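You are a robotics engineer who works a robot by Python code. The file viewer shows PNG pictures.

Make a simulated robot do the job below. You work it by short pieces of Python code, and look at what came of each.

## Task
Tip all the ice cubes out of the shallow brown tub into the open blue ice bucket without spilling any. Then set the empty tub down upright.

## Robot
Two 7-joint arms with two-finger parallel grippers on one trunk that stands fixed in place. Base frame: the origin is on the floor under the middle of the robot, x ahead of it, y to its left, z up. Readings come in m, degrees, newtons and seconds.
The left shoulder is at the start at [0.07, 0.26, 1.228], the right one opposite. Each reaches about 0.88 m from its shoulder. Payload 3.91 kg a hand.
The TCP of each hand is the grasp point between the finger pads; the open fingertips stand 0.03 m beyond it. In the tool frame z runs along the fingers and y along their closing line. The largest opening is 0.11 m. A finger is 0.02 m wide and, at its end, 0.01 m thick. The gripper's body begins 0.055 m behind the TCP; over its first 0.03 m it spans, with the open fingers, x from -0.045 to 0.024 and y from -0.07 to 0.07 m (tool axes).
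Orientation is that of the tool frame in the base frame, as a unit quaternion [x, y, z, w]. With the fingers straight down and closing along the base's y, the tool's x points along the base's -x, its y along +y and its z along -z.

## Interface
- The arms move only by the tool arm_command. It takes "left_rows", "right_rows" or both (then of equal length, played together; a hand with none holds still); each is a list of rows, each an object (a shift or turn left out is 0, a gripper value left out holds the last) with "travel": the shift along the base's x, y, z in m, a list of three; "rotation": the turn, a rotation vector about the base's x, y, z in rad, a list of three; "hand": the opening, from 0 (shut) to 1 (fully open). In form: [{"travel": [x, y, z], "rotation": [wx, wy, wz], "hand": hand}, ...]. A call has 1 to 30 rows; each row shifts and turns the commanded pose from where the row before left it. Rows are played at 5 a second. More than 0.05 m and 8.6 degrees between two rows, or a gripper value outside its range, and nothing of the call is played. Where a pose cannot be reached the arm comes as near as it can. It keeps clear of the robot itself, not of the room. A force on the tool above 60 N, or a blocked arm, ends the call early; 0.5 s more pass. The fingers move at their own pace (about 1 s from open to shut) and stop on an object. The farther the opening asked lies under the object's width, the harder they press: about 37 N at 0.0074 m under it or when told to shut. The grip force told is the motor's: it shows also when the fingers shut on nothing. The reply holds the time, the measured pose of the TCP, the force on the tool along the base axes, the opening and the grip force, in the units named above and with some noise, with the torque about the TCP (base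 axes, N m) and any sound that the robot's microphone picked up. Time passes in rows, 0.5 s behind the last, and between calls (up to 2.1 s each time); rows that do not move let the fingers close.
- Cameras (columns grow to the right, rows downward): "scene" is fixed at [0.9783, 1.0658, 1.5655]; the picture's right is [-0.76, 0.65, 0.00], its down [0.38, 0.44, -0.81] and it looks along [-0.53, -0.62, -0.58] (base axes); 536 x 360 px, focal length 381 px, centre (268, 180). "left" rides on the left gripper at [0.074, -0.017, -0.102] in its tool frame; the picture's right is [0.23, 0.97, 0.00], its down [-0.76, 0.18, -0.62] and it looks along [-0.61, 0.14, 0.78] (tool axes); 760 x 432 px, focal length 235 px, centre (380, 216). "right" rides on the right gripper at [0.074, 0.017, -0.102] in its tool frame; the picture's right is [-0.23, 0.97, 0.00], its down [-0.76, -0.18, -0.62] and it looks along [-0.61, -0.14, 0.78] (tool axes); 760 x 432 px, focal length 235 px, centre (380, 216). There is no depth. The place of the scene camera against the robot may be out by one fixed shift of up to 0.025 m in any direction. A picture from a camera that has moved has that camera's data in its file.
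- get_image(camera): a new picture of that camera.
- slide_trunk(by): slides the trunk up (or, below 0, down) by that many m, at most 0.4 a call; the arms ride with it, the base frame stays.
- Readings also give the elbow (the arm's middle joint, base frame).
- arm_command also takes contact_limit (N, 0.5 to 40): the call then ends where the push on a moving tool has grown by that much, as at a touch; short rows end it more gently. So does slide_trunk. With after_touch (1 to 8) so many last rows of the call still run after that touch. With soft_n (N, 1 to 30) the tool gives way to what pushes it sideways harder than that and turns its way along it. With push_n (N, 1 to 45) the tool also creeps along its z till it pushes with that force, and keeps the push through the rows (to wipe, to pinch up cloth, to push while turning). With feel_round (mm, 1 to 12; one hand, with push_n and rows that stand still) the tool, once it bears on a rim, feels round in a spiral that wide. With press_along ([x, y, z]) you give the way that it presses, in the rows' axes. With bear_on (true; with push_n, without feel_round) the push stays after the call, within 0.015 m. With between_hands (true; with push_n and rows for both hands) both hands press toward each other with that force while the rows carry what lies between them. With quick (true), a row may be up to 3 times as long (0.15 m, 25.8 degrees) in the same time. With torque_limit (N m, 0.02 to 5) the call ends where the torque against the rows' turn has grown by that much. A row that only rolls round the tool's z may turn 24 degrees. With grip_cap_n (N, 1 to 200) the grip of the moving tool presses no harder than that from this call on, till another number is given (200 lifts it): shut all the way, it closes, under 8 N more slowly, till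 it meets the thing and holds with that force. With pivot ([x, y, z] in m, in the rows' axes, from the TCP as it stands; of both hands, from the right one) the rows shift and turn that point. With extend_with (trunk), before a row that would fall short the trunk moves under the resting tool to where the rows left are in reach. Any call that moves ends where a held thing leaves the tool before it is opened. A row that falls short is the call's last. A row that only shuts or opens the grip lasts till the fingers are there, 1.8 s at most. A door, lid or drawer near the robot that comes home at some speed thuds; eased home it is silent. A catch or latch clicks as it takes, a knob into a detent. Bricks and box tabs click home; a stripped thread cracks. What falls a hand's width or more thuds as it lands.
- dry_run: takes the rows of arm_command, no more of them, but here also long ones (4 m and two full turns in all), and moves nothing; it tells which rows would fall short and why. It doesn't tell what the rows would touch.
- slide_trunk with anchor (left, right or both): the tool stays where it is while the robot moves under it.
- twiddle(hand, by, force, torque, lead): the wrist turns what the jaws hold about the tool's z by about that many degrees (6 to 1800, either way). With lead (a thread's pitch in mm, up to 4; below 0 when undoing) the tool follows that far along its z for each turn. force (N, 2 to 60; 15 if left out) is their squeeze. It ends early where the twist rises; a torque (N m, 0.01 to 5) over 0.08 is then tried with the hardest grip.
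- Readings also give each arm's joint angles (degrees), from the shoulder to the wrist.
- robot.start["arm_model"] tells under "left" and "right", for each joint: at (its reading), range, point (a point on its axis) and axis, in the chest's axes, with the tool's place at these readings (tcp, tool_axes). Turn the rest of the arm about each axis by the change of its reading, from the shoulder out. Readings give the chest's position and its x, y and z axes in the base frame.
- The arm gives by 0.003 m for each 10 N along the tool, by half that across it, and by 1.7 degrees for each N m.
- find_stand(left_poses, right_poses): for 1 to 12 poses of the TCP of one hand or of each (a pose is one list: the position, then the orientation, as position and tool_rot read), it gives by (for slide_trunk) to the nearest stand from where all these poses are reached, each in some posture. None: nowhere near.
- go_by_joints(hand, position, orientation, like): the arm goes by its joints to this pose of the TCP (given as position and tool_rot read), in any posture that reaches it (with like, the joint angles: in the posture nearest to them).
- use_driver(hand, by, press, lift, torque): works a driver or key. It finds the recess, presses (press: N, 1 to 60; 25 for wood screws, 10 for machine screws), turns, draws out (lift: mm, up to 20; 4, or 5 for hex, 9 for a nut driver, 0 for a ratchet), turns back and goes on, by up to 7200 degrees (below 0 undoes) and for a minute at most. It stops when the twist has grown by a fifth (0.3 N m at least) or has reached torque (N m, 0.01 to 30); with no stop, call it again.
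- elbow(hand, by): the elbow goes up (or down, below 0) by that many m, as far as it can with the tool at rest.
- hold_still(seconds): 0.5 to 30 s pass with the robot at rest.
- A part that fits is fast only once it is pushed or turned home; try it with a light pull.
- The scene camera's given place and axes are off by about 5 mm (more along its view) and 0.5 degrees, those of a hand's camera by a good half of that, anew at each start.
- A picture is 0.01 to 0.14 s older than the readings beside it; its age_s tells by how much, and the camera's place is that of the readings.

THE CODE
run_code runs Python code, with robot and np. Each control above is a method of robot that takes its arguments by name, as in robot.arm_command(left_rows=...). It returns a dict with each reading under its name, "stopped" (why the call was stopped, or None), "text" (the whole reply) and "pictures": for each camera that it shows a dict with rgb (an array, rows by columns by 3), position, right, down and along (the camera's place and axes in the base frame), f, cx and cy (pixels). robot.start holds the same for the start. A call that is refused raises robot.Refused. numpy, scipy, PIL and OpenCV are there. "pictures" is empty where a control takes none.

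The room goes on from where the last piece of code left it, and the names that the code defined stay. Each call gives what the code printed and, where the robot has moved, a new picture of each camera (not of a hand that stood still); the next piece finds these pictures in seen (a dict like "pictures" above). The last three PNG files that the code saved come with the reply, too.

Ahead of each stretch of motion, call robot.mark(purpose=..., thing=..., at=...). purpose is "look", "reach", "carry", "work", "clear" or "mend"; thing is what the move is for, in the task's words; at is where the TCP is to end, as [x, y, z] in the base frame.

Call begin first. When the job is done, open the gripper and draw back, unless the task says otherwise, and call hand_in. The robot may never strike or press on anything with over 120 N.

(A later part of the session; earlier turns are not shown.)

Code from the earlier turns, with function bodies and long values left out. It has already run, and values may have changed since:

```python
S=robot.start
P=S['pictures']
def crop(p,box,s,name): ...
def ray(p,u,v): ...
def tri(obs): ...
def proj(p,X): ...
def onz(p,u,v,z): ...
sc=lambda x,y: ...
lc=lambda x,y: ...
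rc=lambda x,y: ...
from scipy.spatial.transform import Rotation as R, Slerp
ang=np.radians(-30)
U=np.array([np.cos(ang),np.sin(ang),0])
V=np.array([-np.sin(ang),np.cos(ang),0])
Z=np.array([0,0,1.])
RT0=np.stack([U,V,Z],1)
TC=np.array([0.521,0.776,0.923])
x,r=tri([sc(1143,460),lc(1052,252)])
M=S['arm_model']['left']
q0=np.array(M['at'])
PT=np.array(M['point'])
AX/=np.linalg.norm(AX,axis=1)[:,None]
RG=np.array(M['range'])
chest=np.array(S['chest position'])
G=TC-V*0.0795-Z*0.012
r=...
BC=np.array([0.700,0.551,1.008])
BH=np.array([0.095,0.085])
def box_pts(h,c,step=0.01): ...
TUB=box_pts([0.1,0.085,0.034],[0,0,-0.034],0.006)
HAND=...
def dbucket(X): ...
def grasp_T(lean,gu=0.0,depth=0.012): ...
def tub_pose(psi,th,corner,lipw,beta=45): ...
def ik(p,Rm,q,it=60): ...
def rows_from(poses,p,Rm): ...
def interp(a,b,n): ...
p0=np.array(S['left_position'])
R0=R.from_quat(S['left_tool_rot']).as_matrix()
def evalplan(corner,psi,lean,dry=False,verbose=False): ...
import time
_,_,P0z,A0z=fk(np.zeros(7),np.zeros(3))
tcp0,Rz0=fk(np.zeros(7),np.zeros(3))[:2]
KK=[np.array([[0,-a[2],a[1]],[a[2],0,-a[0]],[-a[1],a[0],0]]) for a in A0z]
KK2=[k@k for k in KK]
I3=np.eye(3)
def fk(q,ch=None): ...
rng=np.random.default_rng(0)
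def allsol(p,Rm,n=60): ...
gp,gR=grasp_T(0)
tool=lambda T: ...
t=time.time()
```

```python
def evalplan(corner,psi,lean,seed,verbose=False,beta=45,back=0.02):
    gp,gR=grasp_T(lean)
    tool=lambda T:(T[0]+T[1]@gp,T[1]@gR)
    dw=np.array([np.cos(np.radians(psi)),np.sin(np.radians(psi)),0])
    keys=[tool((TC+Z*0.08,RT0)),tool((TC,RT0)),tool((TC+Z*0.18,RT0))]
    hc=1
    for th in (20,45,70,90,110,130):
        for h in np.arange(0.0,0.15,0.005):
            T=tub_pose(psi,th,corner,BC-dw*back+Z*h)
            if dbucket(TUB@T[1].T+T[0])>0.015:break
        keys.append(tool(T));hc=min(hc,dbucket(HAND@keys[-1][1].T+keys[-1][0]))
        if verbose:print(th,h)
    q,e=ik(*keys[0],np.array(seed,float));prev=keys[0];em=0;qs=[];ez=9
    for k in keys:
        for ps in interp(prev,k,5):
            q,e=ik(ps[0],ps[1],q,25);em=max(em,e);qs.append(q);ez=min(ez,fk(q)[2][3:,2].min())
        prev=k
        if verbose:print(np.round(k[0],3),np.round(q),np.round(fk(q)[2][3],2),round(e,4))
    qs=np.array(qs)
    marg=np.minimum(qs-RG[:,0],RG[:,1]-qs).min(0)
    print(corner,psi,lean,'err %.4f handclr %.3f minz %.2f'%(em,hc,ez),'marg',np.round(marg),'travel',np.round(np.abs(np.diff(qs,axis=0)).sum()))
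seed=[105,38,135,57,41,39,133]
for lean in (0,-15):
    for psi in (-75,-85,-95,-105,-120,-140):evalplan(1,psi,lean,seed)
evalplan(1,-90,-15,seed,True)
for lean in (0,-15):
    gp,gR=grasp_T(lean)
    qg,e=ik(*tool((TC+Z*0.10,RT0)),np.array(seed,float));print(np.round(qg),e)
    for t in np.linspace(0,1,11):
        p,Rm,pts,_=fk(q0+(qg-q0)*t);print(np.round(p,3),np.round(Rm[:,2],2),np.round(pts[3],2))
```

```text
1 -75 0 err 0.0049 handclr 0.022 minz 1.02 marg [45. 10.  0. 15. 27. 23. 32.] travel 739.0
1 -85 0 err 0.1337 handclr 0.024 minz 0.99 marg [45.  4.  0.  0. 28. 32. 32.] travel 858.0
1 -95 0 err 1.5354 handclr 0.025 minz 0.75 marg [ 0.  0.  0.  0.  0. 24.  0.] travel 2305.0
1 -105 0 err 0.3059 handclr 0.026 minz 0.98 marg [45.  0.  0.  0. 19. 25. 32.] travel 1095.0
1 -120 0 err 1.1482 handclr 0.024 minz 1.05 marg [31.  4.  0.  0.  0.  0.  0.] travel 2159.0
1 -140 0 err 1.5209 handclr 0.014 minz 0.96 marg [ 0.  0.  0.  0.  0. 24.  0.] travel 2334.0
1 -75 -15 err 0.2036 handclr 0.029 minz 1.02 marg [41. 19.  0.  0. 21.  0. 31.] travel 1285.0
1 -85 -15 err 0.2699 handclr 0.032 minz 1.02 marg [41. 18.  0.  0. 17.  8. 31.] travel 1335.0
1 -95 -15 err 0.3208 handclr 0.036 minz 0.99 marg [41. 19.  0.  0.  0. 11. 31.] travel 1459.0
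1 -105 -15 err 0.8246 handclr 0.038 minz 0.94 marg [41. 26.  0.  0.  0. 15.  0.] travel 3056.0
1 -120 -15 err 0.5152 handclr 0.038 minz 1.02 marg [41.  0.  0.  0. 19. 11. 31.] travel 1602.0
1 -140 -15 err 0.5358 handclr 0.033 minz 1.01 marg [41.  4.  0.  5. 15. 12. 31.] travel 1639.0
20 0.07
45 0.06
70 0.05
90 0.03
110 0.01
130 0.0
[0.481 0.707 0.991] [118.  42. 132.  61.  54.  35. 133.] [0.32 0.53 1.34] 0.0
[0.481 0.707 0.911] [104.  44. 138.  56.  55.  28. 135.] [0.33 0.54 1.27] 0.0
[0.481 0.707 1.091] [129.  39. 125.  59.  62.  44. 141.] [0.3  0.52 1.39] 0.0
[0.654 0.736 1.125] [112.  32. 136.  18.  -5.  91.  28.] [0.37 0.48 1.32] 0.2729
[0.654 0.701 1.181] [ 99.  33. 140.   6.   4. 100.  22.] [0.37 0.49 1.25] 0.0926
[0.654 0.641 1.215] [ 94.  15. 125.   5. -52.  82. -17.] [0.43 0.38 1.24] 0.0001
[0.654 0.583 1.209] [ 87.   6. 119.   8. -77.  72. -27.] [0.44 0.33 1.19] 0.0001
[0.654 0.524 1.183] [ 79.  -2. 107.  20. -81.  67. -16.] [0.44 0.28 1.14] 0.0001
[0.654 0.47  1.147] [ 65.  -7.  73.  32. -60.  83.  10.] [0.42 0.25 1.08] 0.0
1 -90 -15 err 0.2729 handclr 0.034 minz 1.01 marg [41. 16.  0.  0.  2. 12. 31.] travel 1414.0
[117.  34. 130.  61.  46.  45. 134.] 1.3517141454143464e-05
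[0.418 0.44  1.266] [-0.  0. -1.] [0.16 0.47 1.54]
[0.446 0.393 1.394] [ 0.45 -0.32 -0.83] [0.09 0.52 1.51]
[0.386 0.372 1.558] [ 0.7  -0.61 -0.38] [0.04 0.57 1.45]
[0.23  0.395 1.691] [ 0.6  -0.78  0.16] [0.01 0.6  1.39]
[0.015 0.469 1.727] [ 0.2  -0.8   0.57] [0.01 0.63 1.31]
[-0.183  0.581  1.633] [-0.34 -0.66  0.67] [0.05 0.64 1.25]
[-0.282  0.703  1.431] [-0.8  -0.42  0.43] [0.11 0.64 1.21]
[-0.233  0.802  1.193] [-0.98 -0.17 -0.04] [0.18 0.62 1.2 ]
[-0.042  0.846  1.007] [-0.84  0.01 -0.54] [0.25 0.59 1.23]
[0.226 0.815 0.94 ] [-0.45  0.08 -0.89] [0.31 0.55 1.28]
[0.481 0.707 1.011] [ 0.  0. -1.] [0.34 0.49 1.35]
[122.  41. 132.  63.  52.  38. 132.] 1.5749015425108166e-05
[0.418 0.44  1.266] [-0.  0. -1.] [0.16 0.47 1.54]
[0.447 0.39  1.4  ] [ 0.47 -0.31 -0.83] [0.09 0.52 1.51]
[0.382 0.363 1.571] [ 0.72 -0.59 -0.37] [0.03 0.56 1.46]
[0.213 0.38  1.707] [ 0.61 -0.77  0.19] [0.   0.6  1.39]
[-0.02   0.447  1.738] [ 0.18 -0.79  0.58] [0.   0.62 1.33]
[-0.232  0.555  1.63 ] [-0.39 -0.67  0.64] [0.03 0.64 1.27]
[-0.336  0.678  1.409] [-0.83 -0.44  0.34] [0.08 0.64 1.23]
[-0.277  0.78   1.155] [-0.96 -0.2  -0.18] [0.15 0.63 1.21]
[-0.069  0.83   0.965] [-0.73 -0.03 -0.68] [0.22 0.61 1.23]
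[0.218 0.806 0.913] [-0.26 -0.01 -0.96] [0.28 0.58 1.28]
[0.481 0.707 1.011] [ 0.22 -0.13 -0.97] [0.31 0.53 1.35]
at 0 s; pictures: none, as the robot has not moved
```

```python
from scipy.optimize import least_squares
def grasp_G(wall,lean,flip,depth=0.012):
    if wall=='AB':
        gp=np.array([0,-0.0795,-depth]);Rg=R.from_rotvec([0,np.radians(lean),0]).as_matrix()@np.diag([-1.,1,-1])
    else:
        gp=np.array([-0.0945,0,-depth]);Rg=R.from_rotvec([0,0,np.pi/2]).as_matrix()@R.from_rotvec([0,np.radians(lean),0]).as_matrix()@np.diag([-1.,1,-1])
    if flip:Rg=Rg@np.diag([-1.,-1,1])
    return gp,Rg
def fkb(Q,dz):
    n=len(Q);Rm=np.tile(I3,(n,1,1));t=np.zeros((n,3));qr=np.radians(Q);s=np.sin(qr);c=1-np.cos(qr);pts=[]
    for i in range(7):
        p=Rm@P0z[i]+t;pts.append(p)
        Rm=Rm@(I3+s[:,i,None,None]*KK[i]+c[:,i,None,None]*KK2[i]);t=p-Rm@P0z[i]
    ch=chest+Z*dz
    return Rm@tcp0+t+ch,Rm@Rz0,np.stack(pts,1)+ch
TH=np.array([20,45,70,90,110,128.]);HH=np.array([.075,.065,.05,.03,.015,.01])
lo=RG[:,0].copy();hi=RG[:,1].copy();lo[3]=20
def resid(x,wall,flip,cor,fixlean=None):
    dz=x[0]/300;lean=x[1] if fixlean is None else fixlean;Q=x[2:].reshape(-1,7)
    gp,gR=grasp_G(wall,lean,flip)
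    p,Rm,pts=fkb(Q,dz);Rt=Rm@gR.T;c=p-Rt@gp
    r=[]
    for k,h in((0,0),(1,0.17)):
        r+=[300*(c[k]-TC-Z*h)*(1 if k==0 else np.array([.05,.05,1])),50*(Rt[k]-RT0).ravel()]
    dl=np.array([cor[0],cor[1],0])/2**.5
    lip=c[2:]+Rt[2:]@np.array([cor[0]*.089,cor[1]*.074,0])
    g=-Rt[2:,2,:];gt=np.sin(np.radians(TH))[:,None]*dl-np.cos(np.radians(TH))[:,None]*Z
    axis=Rt[2:]@np.cross(Z,dl);dw=np.cross(axis,Z)
    w=np.ones((len(TH),3));w[0,:2]=0.03;w[1,:2]=0.1
    r+=[(300*w*(lip-(BC-0.015*dw+HH[:,None]*Z))).ravel(),50*(g-gt).ravel()]
    n=sum(len(a) for a in r)
    r+=[0.015*np.diff(Q,axis=0).ravel(),0.1*np.maximum(0,12-np.minimum(Q-lo,hi-Q)).ravel(),[0.03*x[1],2*dz],30*np.maximum(0,1.03-pts[:,3,2])]
    resid.n=n
    return np.concatenate(r)
res=[]
t=time.time()
seeds={'a':[-55,135,10,60,-20,50,100],'b':[100,55,-130,50,-60,30,55],'d':[40,35,30,60,0,-105,-80]}
for wall,cors in(('AB',[(1,1),(-1,1)]),('BC',[(1,1),(1,-1)])):
  for cor in cors:
    for flip in (0,1):
      for sn,sd in seeds.items():
        dz0={'a':-0.2,'b':0,'d':0.05}[sn];l0=0 if wall=='AB' else -15
        gp,gR=grasp_G(wall,l0,flip);best=None
        for j7 in (-120,0,120):
            s=np.array(sd,float);s[6]=j7
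            q,e=ik(*tool((TC-Z*dz0,RT0)),s)
            if best is None or e<best[1]-1e-3:best=(q,e)
        q=np.clip(best[0],RG[:,0]+1,RG[:,1]-1)
        x0=np.r_[dz0*300,l0,np.tile(q,8)]
        o=least_squares(resid,x0,args=(wall,flip,cor),bounds=(np.r_[-150,-22,np.tile(RG[:,0],8)],np.r_[60,22,np.tile(RG[:,1],8)]),max_nfev=60)
        res.append((o.cost,wall,cor,flip,sn,o.x));print(wall,cor,flip,sn,'cost %.1f'%o.cost,'dz %.2f lean %.0f'%(o.x[0]/300,o.x[1]),round(time.time()-t))
res.sort(key=lambda r:r[0])
for r in res[:6]:
    print(r[:5],r[5][0]/300,r[5][1]);print(np.round(r[5][2:].reshape(-1,7)))
```

```text
AB (1, 1) 0 a cost 128.7 dz -0.24 lean -22 1
AB (1, 1) 0 b cost 3.5 dz 0.17 lean -22 1
AB (1, 1) 0 d cost 2.8 dz 0.19 lean -14 2
AB (1, 1) 1 a cost 5.4 dz -0.03 lean -22 2
AB (1, 1) 1 b cost 2.5 dz 0.13 lean -22 3
AB (1, 1) 1 d cost 3.4 dz 0.20 lean -6 3
AB (-1, 1) 0 a cost 18.1 dz -0.38 lean -22 4
AB (-1, 1) 0 b cost 0.9 dz 0.11 lean -6 4
AB (-1, 1) 0 d cost 3.1 dz 0.14 lean 16 5
AB (-1, 1) 1 a cost 2.3 dz -0.25 lean -22 5
AB (-1, 1) 1 b cost 0.9 dz 0.11 lean -6 6
AB (-1, 1) 1 d cost 3.6 dz 0.19 lean -3 7
BC (1, 1) 0 a cost 32.5 dz -0.20 lean -22 7
BC (1, 1) 0 b cost 1.8 dz 0.13 lean -22 8
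BC (1, 1) 0 d cost 1.6 dz 0.11 lean -22 9
BC (1, 1) 1 a cost 61.9 dz -0.19 lean -22 9
BC (1, 1) 1 b cost 5.1 dz 0.16 lean -22 10
BC (1, 1) 1 d cost 4.1 dz 0.17 lean -22 10
BC (1, -1) 0 a cost 23.0 dz -0.29 lean -22 11
BC (1, -1) 0 b cost 1.3 dz 0.06 lean -15 12
BC (1, -1) 0 d cost 0.8 dz 0.05 lean -8 12
BC (1, -1) 1 a cost 5.1 dz -0.21 lean -22 13
BC (1, -1) 1 b cost 18.5 dz -0.18 lean -22 13
BC (1, -1) 1 d cost 1.0 dz 0.05 lean -6 14
(np.float64(0.7612425943388902), 'BC', (1, -1), 0, 'd') 0.047653605987761714 -7.920123288168264
[[  47.   44.   35.   32.   29.  -84.  -23.]
 [  62.   52.   14.   36.   33. -103.  -24.]
 [  69.   39.  -10.   43.   34.  -97.  -21.]
 [  66.   39.  -21.   56.   37.  -85.  -26.]
 [  53.   43.  -26.   78.   44.  -71.  -30.]
 [  40.   46.  -30.   91.   53.  -52.  -31.]
 [  29.   48.  -35.   95.   63.  -26.  -28.]
 [  24.   45.  -38.   88.   72.   -0.  -23.]]
(np.float64(0.8526761139404241), 'AB', (-1, 1), 1, 'b') 0.10719918452519889 -5.745644156918498
[[  78.   57. -122.   38.  -50.   31. -126.]
 [ 106.   60. -131.   44.  -72.   29. -134.]
 [ 101.   35. -113.   49.  -72.   40. -116.]
 [  96.   39.  -94.   36.  -68.   47. -105.]
 [  85.   48.  -72.   34.  -63.   56. -104.]
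 [  69.   52.  -51.   33.  -57.   65. -104.]
 [  52.   51.  -28.   32.  -50.   75. -104.]
 [  39.   45.   -8.   31.  -43.   83. -105.]]
(np.float64(0.8526858570697323), 'AB', (-1, 1), 0, 'b') 0.10716208873307255 -5.743814505319935
[[  78.   57. -122.   38.  -50.   31.   54.]
 [ 106.   60. -131.   44.  -72.   29.   46.]
 [ 101.   35. -113.   49.  -72.   40.   64.]
 [  96.   39.  -94.   36.  -68.   47.   75.]
 [  85.   48.  -72.   34.  -63.   56.   76.]
 [  69.   52.  -51.   33.  -57.   65.   76.]
 [  52.   51.  -28.   32.  -50.   75.   76.]
 [  39.   45.   -8.   31.  -43.   83.   75.]]
(np.float64(1.0413660281711343), 'BC', (1, -1), 1, 'd') 0.048292400749447406 -6.255390822180076
[[  42.   48.   38.   32.  -18.  -86. -160.]
 [  61.   54.   29.   36.  -19. -104. -160.]
 [  68.   42.    1.   45.  -15. -100. -157.]
 [  67.   44.  -18.   57.  -15.  -88. -160.]
 [  56.   54.  -28.   78.  -12.  -64. -160.]
 [  43.   65.  -36.   87.    9.  -31. -160.]
 [  30.   65.  -40.   82.   37.   -2. -160.]
 [  24.   57.  -39.   74.   60.   15. -160.]]
(np.float64(1.2615267884745571), 'BC', (1, -1), 0, 'b') 0.056757161160445574 -14.578061028497629
[[ 37.  54.  27.  32. -52. -69.  58.]
 [ 60.  58.  29.  32. -55. -93.  53.]
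 [ 67.  45.   0.  44. -41. -88.  42.]
 [ 64.  48. -19.  59. -28. -71.  29.]
 [ 52.  57. -28.  77. -12. -44.  21.]
 [ 38.  63. -33.  83.  15. -19.  17.]
 [ 26.  61. -36.  81.  42.   2.  13.]
 [ 22.  51. -36.  75.  64.  18.   7.]]
(np.float64(1.6395907529804432), 'BC', (1, 1), 0, 'd') 0.10599988413691183 -21.997893819751827
[[  40.   33.   52.   44.   36.  -66.  -36.]
 [  48.   44.   28.   50.   50.  -89.  -39.]
 [  64.   38.    2.   42.   27.  -99.  -50.]
 [  77.   36.  -28.   30.   14. -104.  -42.]
 [  79.   29.  -39.   31.   -5.  -66.  -67.]
 [  78.   25.  -70.   32.   14.  -79.  -58.]
 [  76.   20.  -98.   32.   23.  -86.  -54.]
 [  74.   16. -123.   32.   29.  -93.  -49.]]
at 0 s; pictures: none, as the robot has not moved
```

```python
TH=np.array([20,45,70,90,110,128.,145]);HH=np.array([.075,.065,.05,.03,.015,.01,.01])
xb=res[4][5]
for dzf,lean in((0,-15),(0,-20),(0.05,-15)):
    x0=np.r_[dzf*300,lean,xb[2:],xb[-7:]]
    o=least_squares(resid,x0,args=('BC',0,(1,-1),lean),bounds=(np.r_[dzf*300-.1,-22,np.tile(RG[:,0],9)],np.r_[dzf*300+.1,22,np.tile(RG[:,1],9)]),max_nfev=100)
    Q=o.x[2:].reshape(-1,7);gp,gR=grasp_G('BC',lean,0)
    p,Rm,pts=fkb(Q,dzf);Rt=Rm@gR.T;c=p-Rt@gp
    dw=np.cross(Rt@np.cross(Z,np.array([1,-1,0])/2**.5),Z);lip=c+Rt@np.array([.089,-.074,0])
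    print(dzf,lean,o.cost)
    for k in range(9):print(np.round(Q[k]),'psi',np.round(np.degrees(np.arctan2(dw[k,1],dw[k,0]))),'tcp',np.round(p[k],3),'lip',np.round(lip[k],3),'elb',np.round(pts[k,3],2))
gp,gR=grasp_G('BC',-15,0,0.015)
G=tool((TC,RT0));pre=(G[0]-G[1][:,2]*0.10,G[1])
for q in allsol(*G,60)[::2]:print('G',np.round(q),np.round(fk(q)[2][3],2))
for q in allsol(*pre,60)[::2]:print('pre',np.round(q),np.round(fk(q)[2][3],2))
qg,e=ik(*pre,np.array([50,56,28,45,-50,-80,55.]));print(np.round(qg),e)
for t in np.linspace(0,1,11):
    p,Rm,pts,_=fk(q0+(qg-q0)*t);print(np.round(p,3),np.round(Rm[:,2],2),np.round(pts[3],2))
print(robot.dry_run(left_rows=rows_from([pre,G],p0,R0))['text'])
```

```text
0 -15 1.864977092641201
[ 42.  42.  33.  49.  39. -91. -30.] psi -75.0 tcp [0.439 0.823 0.911] lip [0.561 0.667 0.923] elb [0.27 0.53 1.04]
[  62.   53.   12.   44.   35. -105.  -25.] psi -75.0 tcp [0.454 0.844 1.081] lip [0.576 0.688 1.093] elb [0.28 0.57 1.15]
[ 69.  41. -10.  51.  32. -98. -20.] psi -92.0 tcp [0.613 0.742 1.134] lip [0.685 0.564 1.083] elb [0.35 0.5  1.15]
[ 65.  42. -20.  63.  30. -86. -20.] psi -104.0 tcp [0.66  0.717 1.193] lip [0.703 0.565 1.073] elb [0.34 0.51 1.13]
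[ 54.  48. -27.  83.  32. -70. -19.] psi -118.0 tcp [0.673 0.665 1.225] lip [0.707 0.564 1.058] elb [0.3  0.53 1.1 ]
[ 42.  55. -32.  94.  38. -49. -14.] psi -131.0 tcp [0.659 0.622 1.22 ] lip [0.71  0.562 1.038] elb [0.24 0.56 1.08]
[ 30.  61. -37.  94.  49. -19.  -6.] psi -145.0 tcp [0.626 0.594 1.198] lip [0.712 0.56  1.023] elb [0.19 0.58 1.07]
[ 25.  58. -39.  83.  62.  11.   5.] psi -156.0 tcp [0.588 0.585 1.169] lip [0.714 0.557 1.018] elb [0.18 0.57 1.04]
[ 26.  46. -36.  64.  78.  34.  16.] psi -157.0 tcp [0.553 0.573 1.133] lip [0.714 0.557 1.018] elb [0.21 0.52 0.99]
0 -20 2.177020317281261
[ 32.  44.  47.  56. -39. -89.  39.] psi -75.0 tcp [0.439 0.823 0.911] lip [0.561 0.667 0.923] elb [0.22 0.54 1.02]
[  55.   51.   37.   55.  -29. -105.   27.] psi -75.0 tcp [0.455 0.842 1.081] lip [0.577 0.686 1.093] elb [0.27 0.57 1.12]
[ 63.  43.   5.  59. -20. -95.  22.] psi -93.0 tcp [0.616 0.743 1.134] lip [0.685 0.564 1.083] elb [0.33 0.52 1.13]
[ 62.  46. -13.  67. -13. -78.  13.] psi -109.0 tcp [0.676 0.72  1.193] lip [0.703 0.565 1.073] elb [0.32 0.53 1.13]
[ 50.  54. -19.  83.  -3. -55.   9.] psi -129.0 tcp [0.695 0.669 1.225] lip [0.709 0.563 1.058] elb [0.27 0.56 1.1 ]
[ 37.  62. -25.  89.  15. -27.   9.] psi -145.0 tcp [0.678 0.63  1.22 ] lip [0.712 0.56  1.038] elb [0.21 0.59 1.09]
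[ 27.  62. -30.  85.  38.   2.   9.] psi -157.0 tcp [0.636 0.608 1.198] lip [0.714 0.557 1.023] elb [0.18 0.59 1.07]
[ 25.  55. -33.  76.  58.  23.  11.] psi -159.0 tcp [0.591 0.592 1.169] lip [0.714 0.556 1.018] elb [0.19 0.56 1.03]
[ 27.  44. -33.  62.  78.  40.  13.] psi -153.0 tcp [0.552 0.563 1.133] lip [0.713 0.558 1.018] elb [0.22 0.51 0.99]
0.05 -15 1.0172976447439974
[ 34.  41.  42.  50.   2. -86.   2.] psi -75.0 tcp [0.439 0.823 0.911] lip [0.561 0.667 0.923] elb [0.24 0.52 1.07]
[  49.   49.   32.   54.    1. -104.    3.] psi -75.0 tcp [0.451 0.837 1.081] lip [0.573 0.681 1.093] elb [0.27 0.56 1.14]
[ 62.  41.   4.  52.  -5. -91.   5.] psi -98.0 tcp [0.628 0.746 1.134] lip [0.681 0.562 1.083] elb [0.34 0.51 1.17]
[ 62.  41.  -5.  55. -14. -67.  -1.] psi -123.0 tcp [0.716 0.72  1.193] lip [0.706 0.563 1.073] elb [0.34 0.51 1.17]
[ 50.  45.   1.  68. -26. -34.  -2.] psi -152.0 tcp [0.741 0.661 1.225] lip [0.713 0.558 1.058] elb [0.3  0.53 1.13]
[ 38.  47.   6.  68. -27.   2.  -5.] psi -171.0 tcp [0.714 0.632 1.22 ] lip [0.715 0.553 1.038] elb [0.25 0.54 1.1 ]
[ 30.  44.  11.  62. -22.  34. -10.] psi 180.0 tcp [0.664 0.628 1.198] lip [0.715 0.551 1.023] elb [0.23 0.53 1.06]
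[ 28.  40.  14.  53. -18.  59. -15.] psi 178.0 tcp [0.615 0.631 1.169] lip [0.715 0.55  1.018] elb [0.23 0.51 1.04]
[ 29.  35.  16.  43. -13.  82. -21.] psi -178.0 tcp [0.571 0.625 1.132] lip [0.715 0.551 1.018] elb [0.24 0.49 1.03]
G [  92.   68. -120.   39.  -59.   14.  128.] [0.24 0.6  1.22]
G [ 47.  42.  33.  43.  52. -86. -43.] [0.29 0.52 1.06]
G [ 41.  41.  34.  49.  38. -91. -29.] [0.27 0.52 1.04]
G [ 53.  41.  35.  37.  61. -80. -54.] [0.3  0.52 1.08]
G [ 39.  41.  36.  53.  26. -92. -19.] [0.26 0.53 1.03]
G [ 36.  42.  41.  55.   5. -93.   0.] [0.25 0.53 1.02]
G [ 35.  42.  43.  55.  -7. -93.  10.] [0.24 0.53 1.02]
G [ 35.  42.  43.  55. -10. -93.  12.] [0.24 0.53 1.03]
G [ 79.  45.  86.  24.  72. -16. -94.] [0.31 0.55 1.18]
G [  87.   44.  111.   35.   63.    9. -115.] [0.32 0.55 1.21]
G [  91.   44.  117.   39.   58.   14. -121.] [0.32 0.55 1.22]
G [  95.   45.  126.   45.   50.   21. -131.] [0.32 0.55 1.23]
G [ 101.   46.  135.   49.   38.   26. -143.] [0.31 0.55 1.25]
G [ 107.   49.  147.   54.   20.   30. -159.] [0.3  0.56 1.27]
pre [ 123.   73. -137.   55.  -71.    7.  132.] [0.19 0.62 1.28]
pre [ 98.  75. -93.  48. -82. -10. 122.] [0.19 0.62 1.25]
pre [ -54.  138.  -46.   69.   20.   31. -162.] [0.3  0.53 1.37]
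pre [ -49.  134.  -39.   70.    6.   32. -172.] [0.27 0.54 1.38]
pre [ -49.  134.  -39.   70.    6.   32. -172.] [0.27 0.54 1.38]
pre [-42. 126. -21.  69. -22.  31. 169.] [0.24 0.57 1.37]
pre [-41. 119.  -6.  66. -41.  26. 155.] [0.21 0.59 1.35]
pre [  39.   50.   17.   62.   55. -113.  -36.] [0.24 0.56 1.06]
pre [  38.   49.   20.   64.   48. -112.  -30.] [0.24 0.55 1.06]
pre [  38.   43.   41.   70.   -2. -110.    5.] [0.25 0.53 1.04]
pre [  42.   42.   50.   68.  -31. -111.   26.] [0.26 0.53 1.04]
pre [  45.   42.   54.   65.  -46. -112.   37.] [0.27 0.53 1.06]
pre [ 114.   38.  116.   64.   48.   23. -142.] [0.33 0.51 1.33]
[  51.   45.   60.   54.  -72. -115.   57.] 0.0036204995942184146
[0.418 0.44  1.266] [-0.  0. -1.] [0.16 0.47 1.54]
[0.464 0.495 1.314] [ 0.39  0.04 -0.92] [0.12 0.52 1.5 ]
[0.487 0.563 1.373] [ 0.68  0.12 -0.72] [0.09 0.56 1.46]
[0.481 0.645 1.423] [ 0.84  0.26 -0.48] [0.07 0.6  1.41]
[0.45  0.735 1.446] [ 0.85  0.44 -0.28] [0.07 0.62 1.35]
[0.408 0.82  1.428] [ 0.76  0.62 -0.21] [0.07 0.64 1.29]
[0.37  0.887 1.367] [ 0.62  0.74 -0.27] [0.09 0.64 1.23]
[0.351 0.922 1.276] [ 0.47  0.76 -0.44] [0.13 0.63 1.18]
[0.357 0.918 1.172] [ 0.36  0.66 -0.66] [0.17 0.61 1.13]
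[0.386 0.875 1.076] [ 0.25  0.47 -0.85] [0.22 0.59 1.1 ]
[0.428 0.801 1.005] [ 0.14  0.22 -0.96] [0.27 0.55 1.08]
every row is in reach
at 0 s; pictures: scene
```

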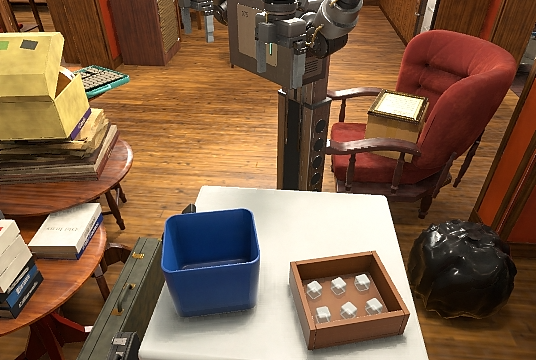

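```python
from scipy.interpolate import PchipInterpolator as PC
LIP=np.array([0.089,-0.074,0]);DL=np.array([1,-1,0])/2**.5
def tub_pose(psi,th,lipw):
    dw=np.array([np.cos(np.radians(psi)),np.sin(np.radians(psi)),0])
    Rt=R.from_rotvec(np.cross(Z,dw)*np.radians(th)).as_matrix()@R.from_rotvec(Z*np.radians(psi+45)).as_matrix()
    return lipw-Rt@LIP,Rt
ths=[0,20,45,70,90,110,128,150]
fpsi=PC(ths,[-75,-90,-114,-140,-157,-166,-168,-168])
fh=PC(ths,[.092,.088,.075,.052,.03,.018,.015,.02])
fxy=PC(ths,np.array([[-.035,.02],[-.015,.012],[.003,.007],[.012,.004],[.015,.003],[.015,.003],[.015,.003],[.015,.003]]))
def pour(th):return tub_pose(float(fpsi(th)),th,BC+np.r_[fxy(th),fh(th)])
for dz,lean in((0,-12),(0,-16),(0.05,-12),(0.05,-16),(0.08,-16),(0.1,-18)):
    gp,gR=grasp_G('BC',lean,0,0.015);G=tool((TC,RT0))
    keys=[(G[0]+Z*0.09,G[1]),G,tool((TC+Z*0.08,RT0)),tool((TC+Z*0.17+U*0.04,RT0))]+[tool(pour(t)) for t in (0,20,45,70,90,110,128,145)]
    q,e=ik(keys[0][0]-Z*dz,keys[0][1],np.array([40,45,40,60,-5,-100,5.]));prev=keys[0]
    print(dz,lean)
    for k in keys:
        for ps in interp(prev,k,5):q,e=ik(ps[0]-Z*dz,ps[1],q,25)
        prev=k;print('  ',np.round(q),np.round(fk(q)[2][3]+Z*dz,2),round(e,4))
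gp,gR=grasp_G('BC',-16,0,0.015)
for t in range(0,151,10):
    T=pour(t);k=tool(T);H=HAND@k[1].T+k[0];print(t,round(dbucket(TUB@T[1].T+T[0]),3),round(dbucket(H),3),round(H[:,2].min(),3))
```

```text
0 -12
   [  44.   47.   37.   57.   -4. -105.    7.] [0.26 0.55 1.07] 0.0
   [ 38.  43.  41.  51.  -3. -94.   7.] [0.25 0.54 1.04] 0.0
   [  43.   46.   38.   57.   -4. -104.    7.] [0.26 0.55 1.06] 0.0
   [  56.   48.   27.   56.   -4. -112.   10.] [0.29 0.55 1.12] 0.0
   [  59.   41.   18.   60.   -2. -115.   18.] [0.33 0.52 1.11] 0.003
   [  70.   43.   -1.   52.  -10. -102.   15.] [0.34 0.52 1.16] 0.0
   [ 70.  43. -14.  58. -16. -81.   9.] [0.34 0.52 1.16] 0.0
   [ 55.  48. -11.  76. -19. -53.   6.] [0.3  0.54 1.11] 0.0
   [ 38.  53.  -6.  84.  -8. -23.   5.] [0.23 0.56 1.07] 0.0
   [23. 51. -0. 85.  7.  5.  1.] [0.19 0.56 1.02] 0.0
   [17. 44.  4. 81. 18. 29. -3.] [0.18 0.52 0.98] 0.0
   [19. 35.  7. 71. 26. 54. -3.] [0.2  0.48 0.95] 0.0
0 -16
   [  41.   45.   39.   62.   -4. -104.    7.] [0.25 0.54 1.05] 0.0
   [ 35.  42.  43.  57.  -3. -93.   7.] [0.24 0.53 1.02] 0.0
   [  40.   45.   40.   62.   -4. -103.    7.] [0.25 0.54 1.05] 0.0
   [  53.   47.   29.   61.   -4. -111.   10.] [0.28 0.55 1.1 ] 0.0
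   [  56.   40.   19.   65.   -1. -114.   18.] [0.32 0.51 1.1 ] 0.0
   [  66.   43.    1.   57.   -9. -100.   15.] [0.34 0.52 1.14] 0.0
   [ 67.  44. -11.  61. -15. -78.   9.] [0.33 0.52 1.15] 0.0
   [ 53.  48.  -9.  76. -18. -48.   5.] [0.29 0.54 1.1 ] 0.0
   [ 37.  52.  -4.  83.  -9. -17.   3.] [0.23 0.56 1.06] 0.0
   [24. 49.  2. 82.  4. 12. -1.] [0.2  0.55 1.02] 0.0
   [19. 42.  6. 78. 14. 36. -5.] [0.19 0.52 0.98] 0.0
   [21. 34. 10. 68. 20. 60. -5.] [0.21 0.48 0.95] 0.0
0.05 -12
   [  40.   45.   40.   55.   -4. -100.    7.] [0.25 0.54 1.1 ] 0.0
   [ 36.  43.  42.  45.  -3. -87.   7.] [0.24 0.53 1.08] 0.0
   [ 39.  44.  40.  54.  -4. -98.   7.] [0.25 0.54 1.1 ] 0.0
   [  50.   46.   31.   56.   -4. -108.   10.] [0.28 0.54 1.14] 0.0
   [  53.   39.   22.   61.   -1. -111.   18.] [0.32 0.51 1.13] 0.0
   [ 63.  42.   2.  54.  -8. -99.  16.] [0.33 0.51 1.18] 0.0
   [ 63.  44. -12.  60. -14. -78.  10.] [0.33 0.52 1.18] 0.0
   [ 49.  49. -13.  76. -13. -49.   7.] [0.28 0.54 1.14] 0.0
   [ 33.  54. -11.  83.  -0. -19.   5.] [0.22 0.56 1.1 ] 0.0
   [20. 51. -7. 81. 16. 10.  3.] [0.18 0.55 1.06] 0.0
   [17. 43. -3. 74. 27. 35.  1.] [0.18 0.52 1.02] 0.0
   [21. 33.  4. 61. 35. 62.  4.] [0.21 0.47 0.99] 0.0
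0.05 -16
   [ 37.  43.  41.  60.  -3. -98.   7.] [0.25 0.53 1.08] 0.0
   [ 33.  40.  43.  51.  -3. -85.   7.] [0.24 0.52 1.06] 0.0
   [ 36.  43.  42.  59.  -4. -97.   7.] [0.25 0.53 1.08] 0.0
   [  47.   45.   32.   61.   -3. -106.   10.] [0.27 0.54 1.12] 0.0
   [  50.   38.   22.   65.   -1. -110.   18.] [0.31 0.51 1.12] 0.0
   [ 59.  42.   3.  59.  -8. -97.  16.] [0.33 0.52 1.16] 0.0
   [ 60.  44. -11.  63. -13. -75.  10.] [0.32 0.52 1.17] 0.0
   [ 47.  49. -11.  77. -12. -44.   6.] [0.27 0.54 1.13] 0.0
   [ 32.  53.  -9.  81.  -1. -12.   4.] [0.22 0.56 1.1 ] 0.0
   [21. 49. -4. 78. 13. 17.  1.] [0.19 0.55 1.06] 0.0
   [18. 42. -0. 71. 23. 42. -0.] [0.19 0.51 1.02] 0.0
   [23. 32.  7. 57. 28. 69.  1.] [0.22 0.47 1.  ] 0.0
0.08 -16
   [ 35.  42.  42.  58.  -3. -94.   7.] [0.24 0.53 1.1 ] 0.0
   [ 33.  40.  43.  46.  -3. -80.   7.] [0.24 0.52 1.09] 0.0
   [ 35.  42.  43.  57.  -3. -93.   7.] [0.24 0.53 1.1 ] 0.0
   [  44.   43.   34.   61.   -3. -103.   10.] [0.27 0.53 1.14] 0.0
   [  47.   37.   24.   65.   -0. -107.   18.] [0.3  0.5  1.13] 0.0
   [ 55.  41.   4.  59.  -7. -95.  16.] [0.32 0.51 1.17] 0.0
   [ 56.  44. -11.  64. -11. -73.  11.] [0.32 0.52 1.18] 0.0
   [ 44.  50. -13.  76.  -8. -41.   7.] [0.26 0.55 1.15] 0.0
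   [ 30.  53. -12.  79.   4. -10.   5.] [0.21 0.56 1.12] 0.0
   [21. 49. -8. 75. 17. 21.  3.] [0.19 0.54 1.08] 0.0
   [19. 40. -3. 66. 28. 47.  2.] [0.19 0.5  1.05] 0.0
   [25. 30.  7. 50. 32. 76.  4.] [0.23 0.45 1.03] 0.0
0.1 -18
   [ 33.  40.  44.  58.  -3. -90.   7.] [0.24 0.52 1.11] 0.0
   [ 31.  39.  44.  45.  -2. -76.   7.] [0.23 0.52 1.1 ] 0.0
   [ 33.  40.  44.  57.  -3. -89.   7.] [0.24 0.52 1.11] 0.0
   [  41.   42.   36.   62.   -3. -100.   10.] [0.26 0.53 1.14] 0.0
   [  44.   36.   24.   66.    0. -104.   18.] [0.3  0.5  1.13] 0.0
   [ 51.  41.   5.  61.  -6. -92.  16.] [0.31 0.51 1.18] 0.0
   [ 53.  44. -10.  65.  -9. -69.  11.] [0.31 0.52 1.19] 0.0
   [ 41.  50. -14.  76.  -5. -37.   7.] [0.26 0.54 1.16] 0.0
   [ 29.  52. -13.  77.   6.  -4.   4.] [0.21 0.55 1.13] 0.0
   [21. 47. -9. 70. 19. 27.  3.] [0.19 0.54 1.1 ] 0.0
   [21. 39. -3. 59. 28. 54.  3.] [0.2  0.5  1.06] 0.0
   [28. 29.  9. 41. 29. 85.  3.] [0.25 0.45 1.05] 0.0
0 0.024 0.114 1.053
10 0.029 0.117 1.081
20 0.035 0.128 1.108
30 0.038 0.144 1.133
40 0.038 0.158 1.156
50 0.034 0.153 1.157
60 0.026 0.144 1.149
70 0.022 0.132 1.138
80 0.02 0.117 1.122
90 0.022 0.101 1.097
100 0.027 0.086 1.059
110 0.035 0.073 1.02
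120 0.044 0.06 0.984
130 0.052 0.049 0.95
140 0.051 0.04 0.921
150 0.047 0.027 0.897
at 0 s; pictures: none, as the robot has not moved
```

```python
DZ=0.08;LEAN=-16
gp,gR=grasp_G('BC',LEAN,0,0.015);G=tool((TC,RT0));pre=(G[0]+Z*0.10,G[1])
for sd in ([35,42,42,58,-3,-94,7],[40,42,52,55,-35,-92,35],[45,42,60,45,-55,-85,55]):
    qg,e=ik(pre[0]-Z*DZ,pre[1],np.array(sd,float));print(np.round(qg),e)
    a=p0+Z*DZ;b=pre[0];d=(b-a)/np.linalg.norm(b-a)
    for t in np.linspace(0,1,9):
        p,Rm,pts,_=fk(q0+(qg-q0)*t,chest+Z*DZ);print('  ',np.round(p,3),np.round(Rm[:,2],2),np.round(pts[3],2),round(np.linalg.norm(np.cross(p-a,d)),3))
for q in [(545,265),(590,250),(680,262)]:print('wall foot',np.round(onz(P['left'],*q,0),2))
for q in [(470,215),(535,305)]:print('wall foot',np.round(onz(P['scene'],*q,0),2))
print('shelf',tri([(P['left'],605,362),(P['right'],680,366)]))
crop(P['scene'],(0,0,536,360),3,'a.png')
```

```text
[ 36.  42.  42.  58.  -3. -96.   7.] 6.249551221265143e-06
   [0.418 0.44  1.346] [-0.  0. -1.] [0.16 0.47 1.62] 0.001
   [0.492 0.492 1.392] [ 0.48 -0.05 -0.88] [0.12 0.53 1.57] 0.1
   [0.537 0.566 1.463] [ 0.84 -0.01 -0.54] [0.1  0.58 1.51] 0.207
   [0.536 0.672 1.525] [ 0.97  0.18 -0.15] [0.08 0.62 1.43] 0.31
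   [0.495 0.796 1.535] [0.87 0.49 0.09] [0.09 0.64 1.35] 0.384
   [0.439 0.907 1.466] [0.62 0.78 0.04] [0.11 0.64 1.28] 0.399
   [0.401 0.963 1.326] [ 0.38  0.88 -0.27] [0.14 0.62 1.21] 0.332
   [0.401 0.936 1.154] [ 0.22  0.7  -0.68] [0.19 0.58 1.15] 0.188
   [0.439 0.823 1.008] [ 0.14  0.24 -0.96] [0.24 0.53 1.11] 0.0
[ 37.  45.  47.  54. -36. -94.  34.] 6.780800076460297e-06
   [0.418 0.44  1.346] [-0.  0. -1.] [0.16 0.47 1.62] 0.001
   [0.482 0.5   1.393] [ 0.45 -0.02 -0.89] [0.12 0.53 1.57] 0.098
   [0.518 0.582 1.454] [ 0.79  0.05 -0.62] [0.09 0.58 1.51] 0.2
   [0.514 0.688 1.499] [ 0.92  0.24 -0.31] [0.08 0.62 1.44] 0.294
   [0.479 0.804 1.495] [ 0.86  0.5  -0.13] [0.08 0.64 1.37] 0.356
   [0.435 0.901 1.423] [ 0.67  0.72 -0.17] [0.1  0.64 1.29] 0.362
   [0.407 0.947 1.294] [ 0.47  0.78 -0.42] [0.14 0.62 1.22] 0.298
   [0.409 0.922 1.141] [ 0.29  0.61 -0.74] [0.18 0.59 1.16] 0.167
   [0.439 0.823 1.008] [ 0.14  0.24 -0.96] [0.24 0.55 1.12] 0.0
[ 39.  49.  44.  47. -54. -90.  51.] 7.2099493620767585e-06
   [0.418 0.44  1.346] [-0.  0. -1.] [0.16 0.47 1.62] 0.001
   [0.476 0.507 1.395] [ 0.43  0.01 -0.9 ] [0.12 0.53 1.57] 0.099
   [0.504 0.597 1.451] [ 0.74  0.1  -0.66] [0.09 0.58 1.52] 0.2
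   [0.495 0.705 1.484] [ 0.87  0.28 -0.41] [0.08 0.61 1.45] 0.288
   [0.462 0.815 1.468] [ 0.82  0.5  -0.27] [0.08 0.63 1.38] 0.341
   [0.423 0.902 1.392] [ 0.67  0.67 -0.32] [0.1  0.64 1.31] 0.34
   [0.402 0.939 1.269] [ 0.48  0.7  -0.53] [0.13 0.63 1.24] 0.274
   [0.409 0.912 1.129] [ 0.31  0.54 -0.78] [0.18 0.6  1.18] 0.152
   [0.439 0.823 1.008] [ 0.14  0.24 -0.96] [0.23 0.56 1.14] 0.0
wall foot [1.62 2.24 0.  ]
wall foot [1.36 2.48 0.  ]
wall foot [1.31 3.37 0.  ]
wall foot [-1.16  0.5   0.  ]
wall foot [-0.75  1.03 -0.  ]
shelf (array([-0.14034523, -0.25545647,  1.54170862]), [array([-0.0038, -0.0129, -0.0473]), array([0.0038, 0.0129, 0.0473])])
at 0 s; pictures: a.png
```

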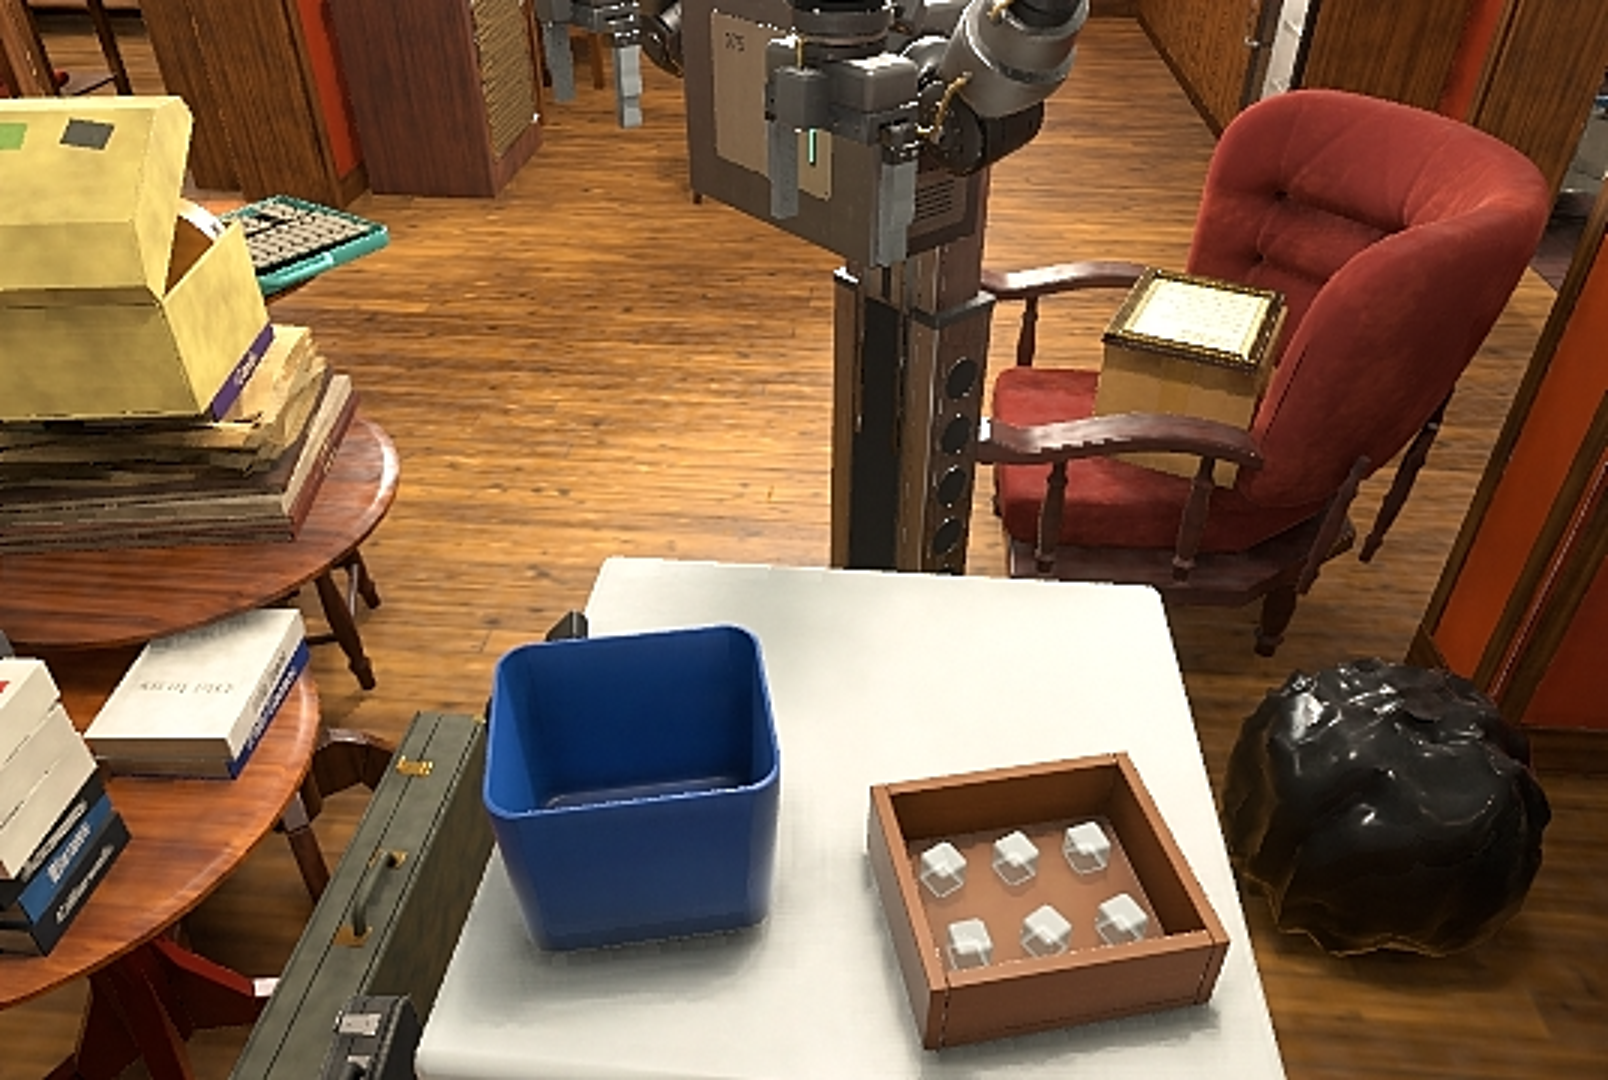

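```python
def approach_opt(wo,n=10):
    a=p0;b=pre[0]-Z*DZ
    qg,e=ik(b,pre[1],np.array([37,45,47,54,-36,-94,34.]))
    ref=interp((a,R0),(b,pre[1]),n);rp=np.array([r[0] for r in ref]);rR=np.array([r[1] for r in ref])
    def f(x):
        Q=x.reshape(-1,7);p,Rm,_=fkb(Q,0)
        w=np.ones(n);w[-1]=30
        return np.concatenate([(10*w[:,None]*(p-rp)).ravel(),(np.r_[np.full(n-1,wo),50][:,None,None]*(Rm-rR)).ravel(),0.05*np.diff(np.vstack([q0,Q]),axis=0).ravel(),0.1*np.maximum(0,8-np.minimum(Q-lo,hi-Q)).ravel()])
    o=least_squares(f,(q0+(qg-q0)*np.linspace(0,1,n+1)[1:,None]).ravel(),bounds=(np.tile(RG[:,0],n),np.tile(RG[:,1],n)))
    return o.x.reshape(-1,7)
tail=[G,tool((TC+Z*0.08,RT0)),tool((TC+Z*0.17+U*0.04,RT0))]+[tool(pour(t)) for t in (0,20,45,70,90,110,128,145)]
tail=[(k[0]-Z*DZ,k[1]) for k in tail]
print('direct',robot.dry_run(left_rows=rows_from([(pre[0]-Z*DZ,pre[1])]+tail,p0,R0))['text'])
for wo in (0.2,0.7,2):
    Q=approach_opt(wo);p,Rm,pts=fkb(Q,0)
    for k in range(len(Q)):print('  ',np.round(Q[k]),np.round(p[k]+Z*DZ,3),np.round(Rm[k][:,2],2))
    print(wo,robot.dry_run(left_rows=rows_from(list(zip(p,Rm))+tail,p0,R0))['text'])
```

```text
direct left hand would fall short: row 2, 3, 10, 11, 12 (row 2: joint 1, 7 at its end (1 is at the shoulder); short by 0.079 m and 0.0 degrees; another posture of the arm reaches the last pose; with extend_with the robot looks for a place from which the rows are in reach)
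   [ -7. 134.  13. 105. -67.  46. 127.] [0.416 0.486 1.318] [ 0.1  -0.13 -0.99]
   [ -1. 123.   8. 103. -66.  41. 125.] [0.414 0.527 1.285] [ 0.21 -0.24 -0.95]
   [  6. 113.   2. 100. -67.  36. 122.] [0.416 0.565 1.25 ] [ 0.32 -0.3  -0.9 ]
   [ 14. 104.  -5.  95. -70.  30. 119.] [0.422 0.602 1.213] [ 0.4  -0.3  -0.86]
   [ 22.  97. -12.  89. -72.  23. 116.] [0.429 0.64  1.177] [ 0.46 -0.27 -0.85]
   [ 31.  92. -19.  80. -75.  16. 113.] [0.437 0.68  1.14 ] [ 0.48 -0.2  -0.86]
   [ 39.  86. -26.  70. -76.   7. 110.] [0.444 0.722 1.103] [ 0.47 -0.1  -0.88]
   [ 48.  81. -33.  58. -77.  -3. 107.] [0.45  0.764 1.067] [ 0.42  0.02 -0.91]
   [ 57.  75. -40.  44. -76. -14. 104.] [0.448 0.8   1.033] [ 0.31  0.14 -0.94]
   [ 66.  68. -47.  30. -75. -26. 101.] [0.439 0.823 1.008] [ 0.14  0.24 -0.96]
0.2 every row is in reach
   [ -9. 137.  13. 105. -68.  45. 129.] [0.416 0.485 1.317] [ 0.08 -0.06 -1.  ]
   [ -5. 127.   9. 105. -68.  38. 128.] [0.414 0.528 1.284] [ 0.16 -0.1  -0.98]
   [  1. 118.   4. 103. -69.  31. 126.] [0.412 0.569 1.249] [ 0.25 -0.13 -0.96]
   [  8. 109.  -2. 100. -71.  24. 124.] [0.413 0.608 1.213] [ 0.34 -0.14 -0.93]
   [ 16. 101.  -8.  94. -73.  16. 121.] [0.418 0.646 1.175] [ 0.4  -0.12 -0.91]
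   [ 25.  94. -15.  86. -75.   8. 117.] [0.427 0.685 1.137] [ 0.43 -0.06 -0.9 ]
   [ 35.  87. -23.  75. -76.   0. 113.] [0.438 0.726 1.1  ] [ 0.43  0.01 -0.9 ]
   [ 44.  81. -29.  62. -77.  -9. 109.] [0.446 0.768 1.063] [ 0.38  0.1  -0.92]
   [ 54.  74. -36.  46. -77. -19. 104.] [0.447 0.803 1.031] [ 0.29  0.18 -0.94]
   [ 64.  68. -42.  29. -76. -29. 100.] [0.439 0.823 1.008] [ 0.14  0.24 -0.96]
0.7 every row is in reach
   [-11. 139.  14. 105. -69.  44. 132.] [0.419 0.483 1.314] [ 0.03  0.   -1.  ]
   [-11. 133.  11. 105. -70.  37. 132.] [0.416 0.526 1.282] [ 0.07  0.01 -1.  ]
   [ -9. 126.   8. 104. -71.  29. 133.] [0.409 0.568 1.248] [ 0.11  0.03 -0.99]
   [ -5. 118.   3. 102. -73.  22. 131.] [0.4   0.612 1.213] [ 0.17  0.04 -0.99]
   [  3. 109.  -3.  98. -75.  13. 129.] [0.392 0.654 1.175] [ 0.23  0.05 -0.97]
   [ 13.  99. -10.  91. -76.   5. 125.] [0.393 0.694 1.131] [ 0.28  0.08 -0.96]
   [ 25.  90. -18.  81. -77.  -5. 120.] [0.406 0.734 1.087] [ 0.31  0.12 -0.94]
   [ 37.  82. -26.  66. -77. -14. 113.] [0.424 0.772 1.048] [ 0.3   0.18 -0.94]
   [ 50.  74. -32.  48. -77. -23. 106.] [0.437 0.804 1.021] [ 0.23  0.23 -0.95]
   [ 62.  68. -37.  29. -76. -32.  98.] [0.439 0.823 1.008] [ 0.14  0.24 -0.96]
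2 left hand would fall short: row 11, 12, 19, 20, 21 (row 11: joint 1, 7 at its end (1 is at the shoulder); short by 0.078 m and 0.0 degrees; another posture of the arm reaches the last pose; with extend_with the robot looks for a place from which the rows are in reach)
at 0 s; pictures: scene
```

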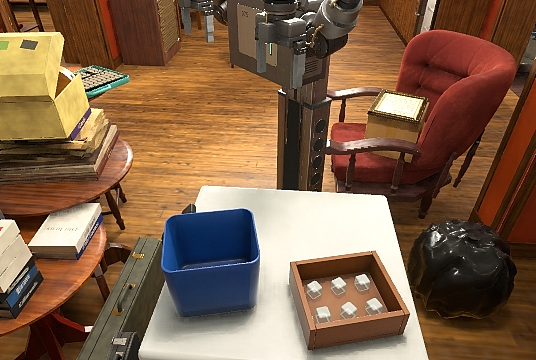

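```python
from scipy.interpolate import CubicSpline
from scipy.spatial.transform import RotationSpline
def show(r):
    print({k:r[k] for k in r if k.startswith('left') or k in('t','stopped','chest position','sound')})
    extra=[l for l in r['text'].split('\n') if not l.startswith(('left_','right_','chest','trunk','t:'))];print(extra)
def ease(n,a=0.25):
    t=(np.arange(n)+.5)/n;v=np.minimum(1,np.minimum(t,1-t)/a);return np.cumsum(v)/v.sum()
def maxstep(rows):return max(np.linalg.norm(r['travel']) for r in rows),max(np.degrees(np.linalg.norm(r['rotation'])) for r in rows)
Q=approach_opt(0.2);p,Rm,_=fkb(Q,0)
robot.mark(purpose='reach',thing='shallow brown tub',at=G[0].tolist())
r=robot.slide_trunk(by=DZ);show(r)
pc=np.array(r['left_position']);Rc=R.from_quat(r['left_tool_rot']).as_matrix()
pp=np.vstack([pc,p+Z*DZ]);pp[-1]=pre[0];RR=np.concatenate([[Rc],Rm]);RR[-1]=pre[1]
s=np.linspace(0,1,11);cs=CubicSpline(s,pp);rs=RotationSpline(s,R.from_matrix(RR))
poses=[(cs(t),rs(t).as_matrix(),1-0.6*t) for t in ease(18)]
tail2=[(k[0]+Z*DZ,k[1]) for k in tail]
d=robot.dry_run(left_rows=rows_from(poses+tail2,pc,Rc))['text'];print(d)
rows=rows_from(poses,pc,Rc);print(maxstep(rows))
if d.startswith('every'):
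    r=robot.arm_command(left_rows=rows);show(r);print(pre[0],R.from_matrix(pre[1]).as_quat())
```

```text
{'stopped': None, 't': 1.6, 'left_position': [0.4191, 0.4401, 1.3448], 'left_tool_rot': [-0.001, 1.0, -0.001, 0.0], 'left_wrist_force': [1.2, -0.4, 0.5], 'left_ft_torque': [0.01, -0.01, 0.01], 'left_grip_width': 0.11, 'left_grasp_force': 0.0, 'left_joint angles': [-11.0, 145.7, 16.8, 105.2, -68.2, 51.0, 130.2], 'left_elbow': [0.1577, 0.4691, 1.614], 'chest position': [0.0016, -0.0005, 1.3085]}
[]
left hand would fall short: row 19, 20, 27, 28, 29 (row 19: joint 1, 7 at its end (1 is at the shoulder); short by 0.076 m and 0.0 degrees; another posture of the arm reaches the last pose; with extend_with the robot looks for a place from which the rows are in reach)
(np.float64(0.042153360700130815), np.float64(8.209712035995796))
at 2 s; pictures: scene, right, left
```

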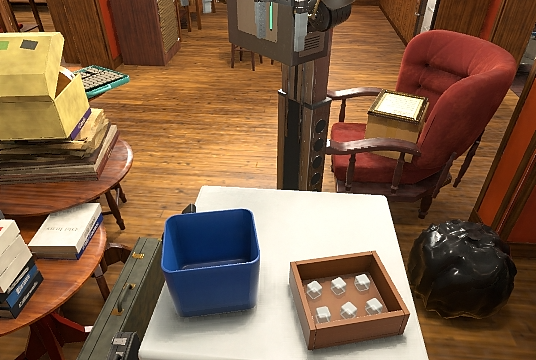

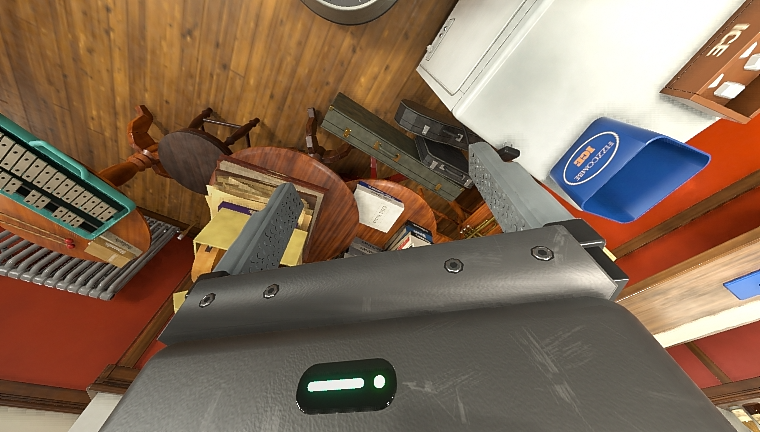

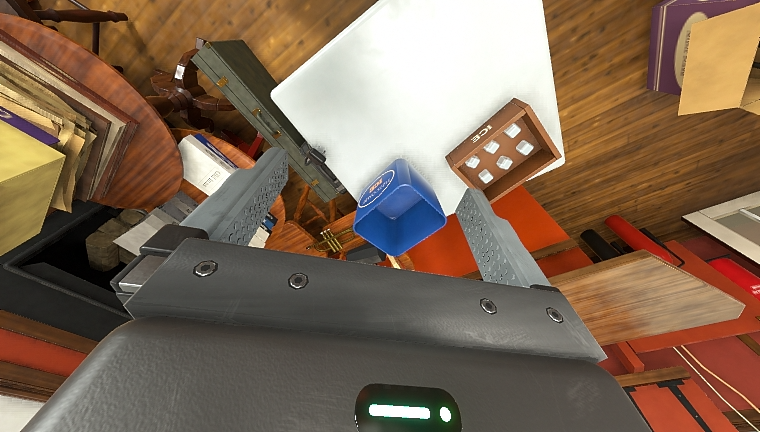

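```python
P2=dict(seen)
def appr(extra,n=20,bx=0.0):
    out=[]
    for t in ease(n):
        b=np.sin(np.pi*t);pt=cs(t)+np.array([bx*b,0,0])
        rad=pt-np.array([0.07,0.55,0]);rad[2]=0;rad/=np.linalg.norm(rad)
        out.append((pt,R.from_rotvec(np.cross(rad,Z)*np.radians(extra)*b).as_matrix()@rs(t).as_matrix(),1-0.6*t))
    return out
tl=[tail2[i] for i in (0,2,3,4,5,6,7,8,9,10)]
for extra in (0,5,10,15,25):
    for bx in (0,0.03):
        ps=appr(extra,20,bx)
        print(extra,bx,np.round(maxstep(rows_from(ps,pc,Rc)),3),np.round(ps[9][1][:,2],2),robot.dry_run(left_rows=rows_from(ps+tl,pc,Rc))['text'][:130])
```

```text
0 0 [0.038 7.08 ] [ 0.46 -0.27 -0.85] left hand would fall short: row 21, 22, 28, 29, 30 (row 21: joint 1, 7 at its end (1 is at the shoulder); short by 0.077 m and 0.0
0 0.03 [0.038 7.08 ] [ 0.46 -0.27 -0.85] left hand would fall short: row 21, 22, 28, 29, 30 (row 21: joint 1, 7 at its end (1 is at the shoulder); short by 0.077 m and 0.0
5 0 [0.038 7.379] [ 0.53 -0.25 -0.81] every row is in reach
5 0.03 [0.038 7.392] [ 0.53 -0.25 -0.81] left hand would fall short: row 21, 22, 28, 29, 30 (row 21: joint 1, 7 at its end (1 is at the shoulder); short by 0.077 m and 0.0
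10 0 [0.038 7.757] [ 0.59 -0.23 -0.77] every row is in reach
10 0.03 [0.038 7.781] [ 0.59 -0.23 -0.77] every row is in reach
15 0 [0.038 8.248] [ 0.66 -0.22 -0.72] every row is in reach
15 0.03 [0.038 8.28 ] [ 0.66 -0.22 -0.72] every row is in reach
25 0 [0.038 9.384] [ 0.77 -0.19 -0.61] every row is in reach
25 0.03 [0.038 9.431] [ 0.77 -0.19 -0.61] every row is in reach
at 2 s; pictures: scene
```

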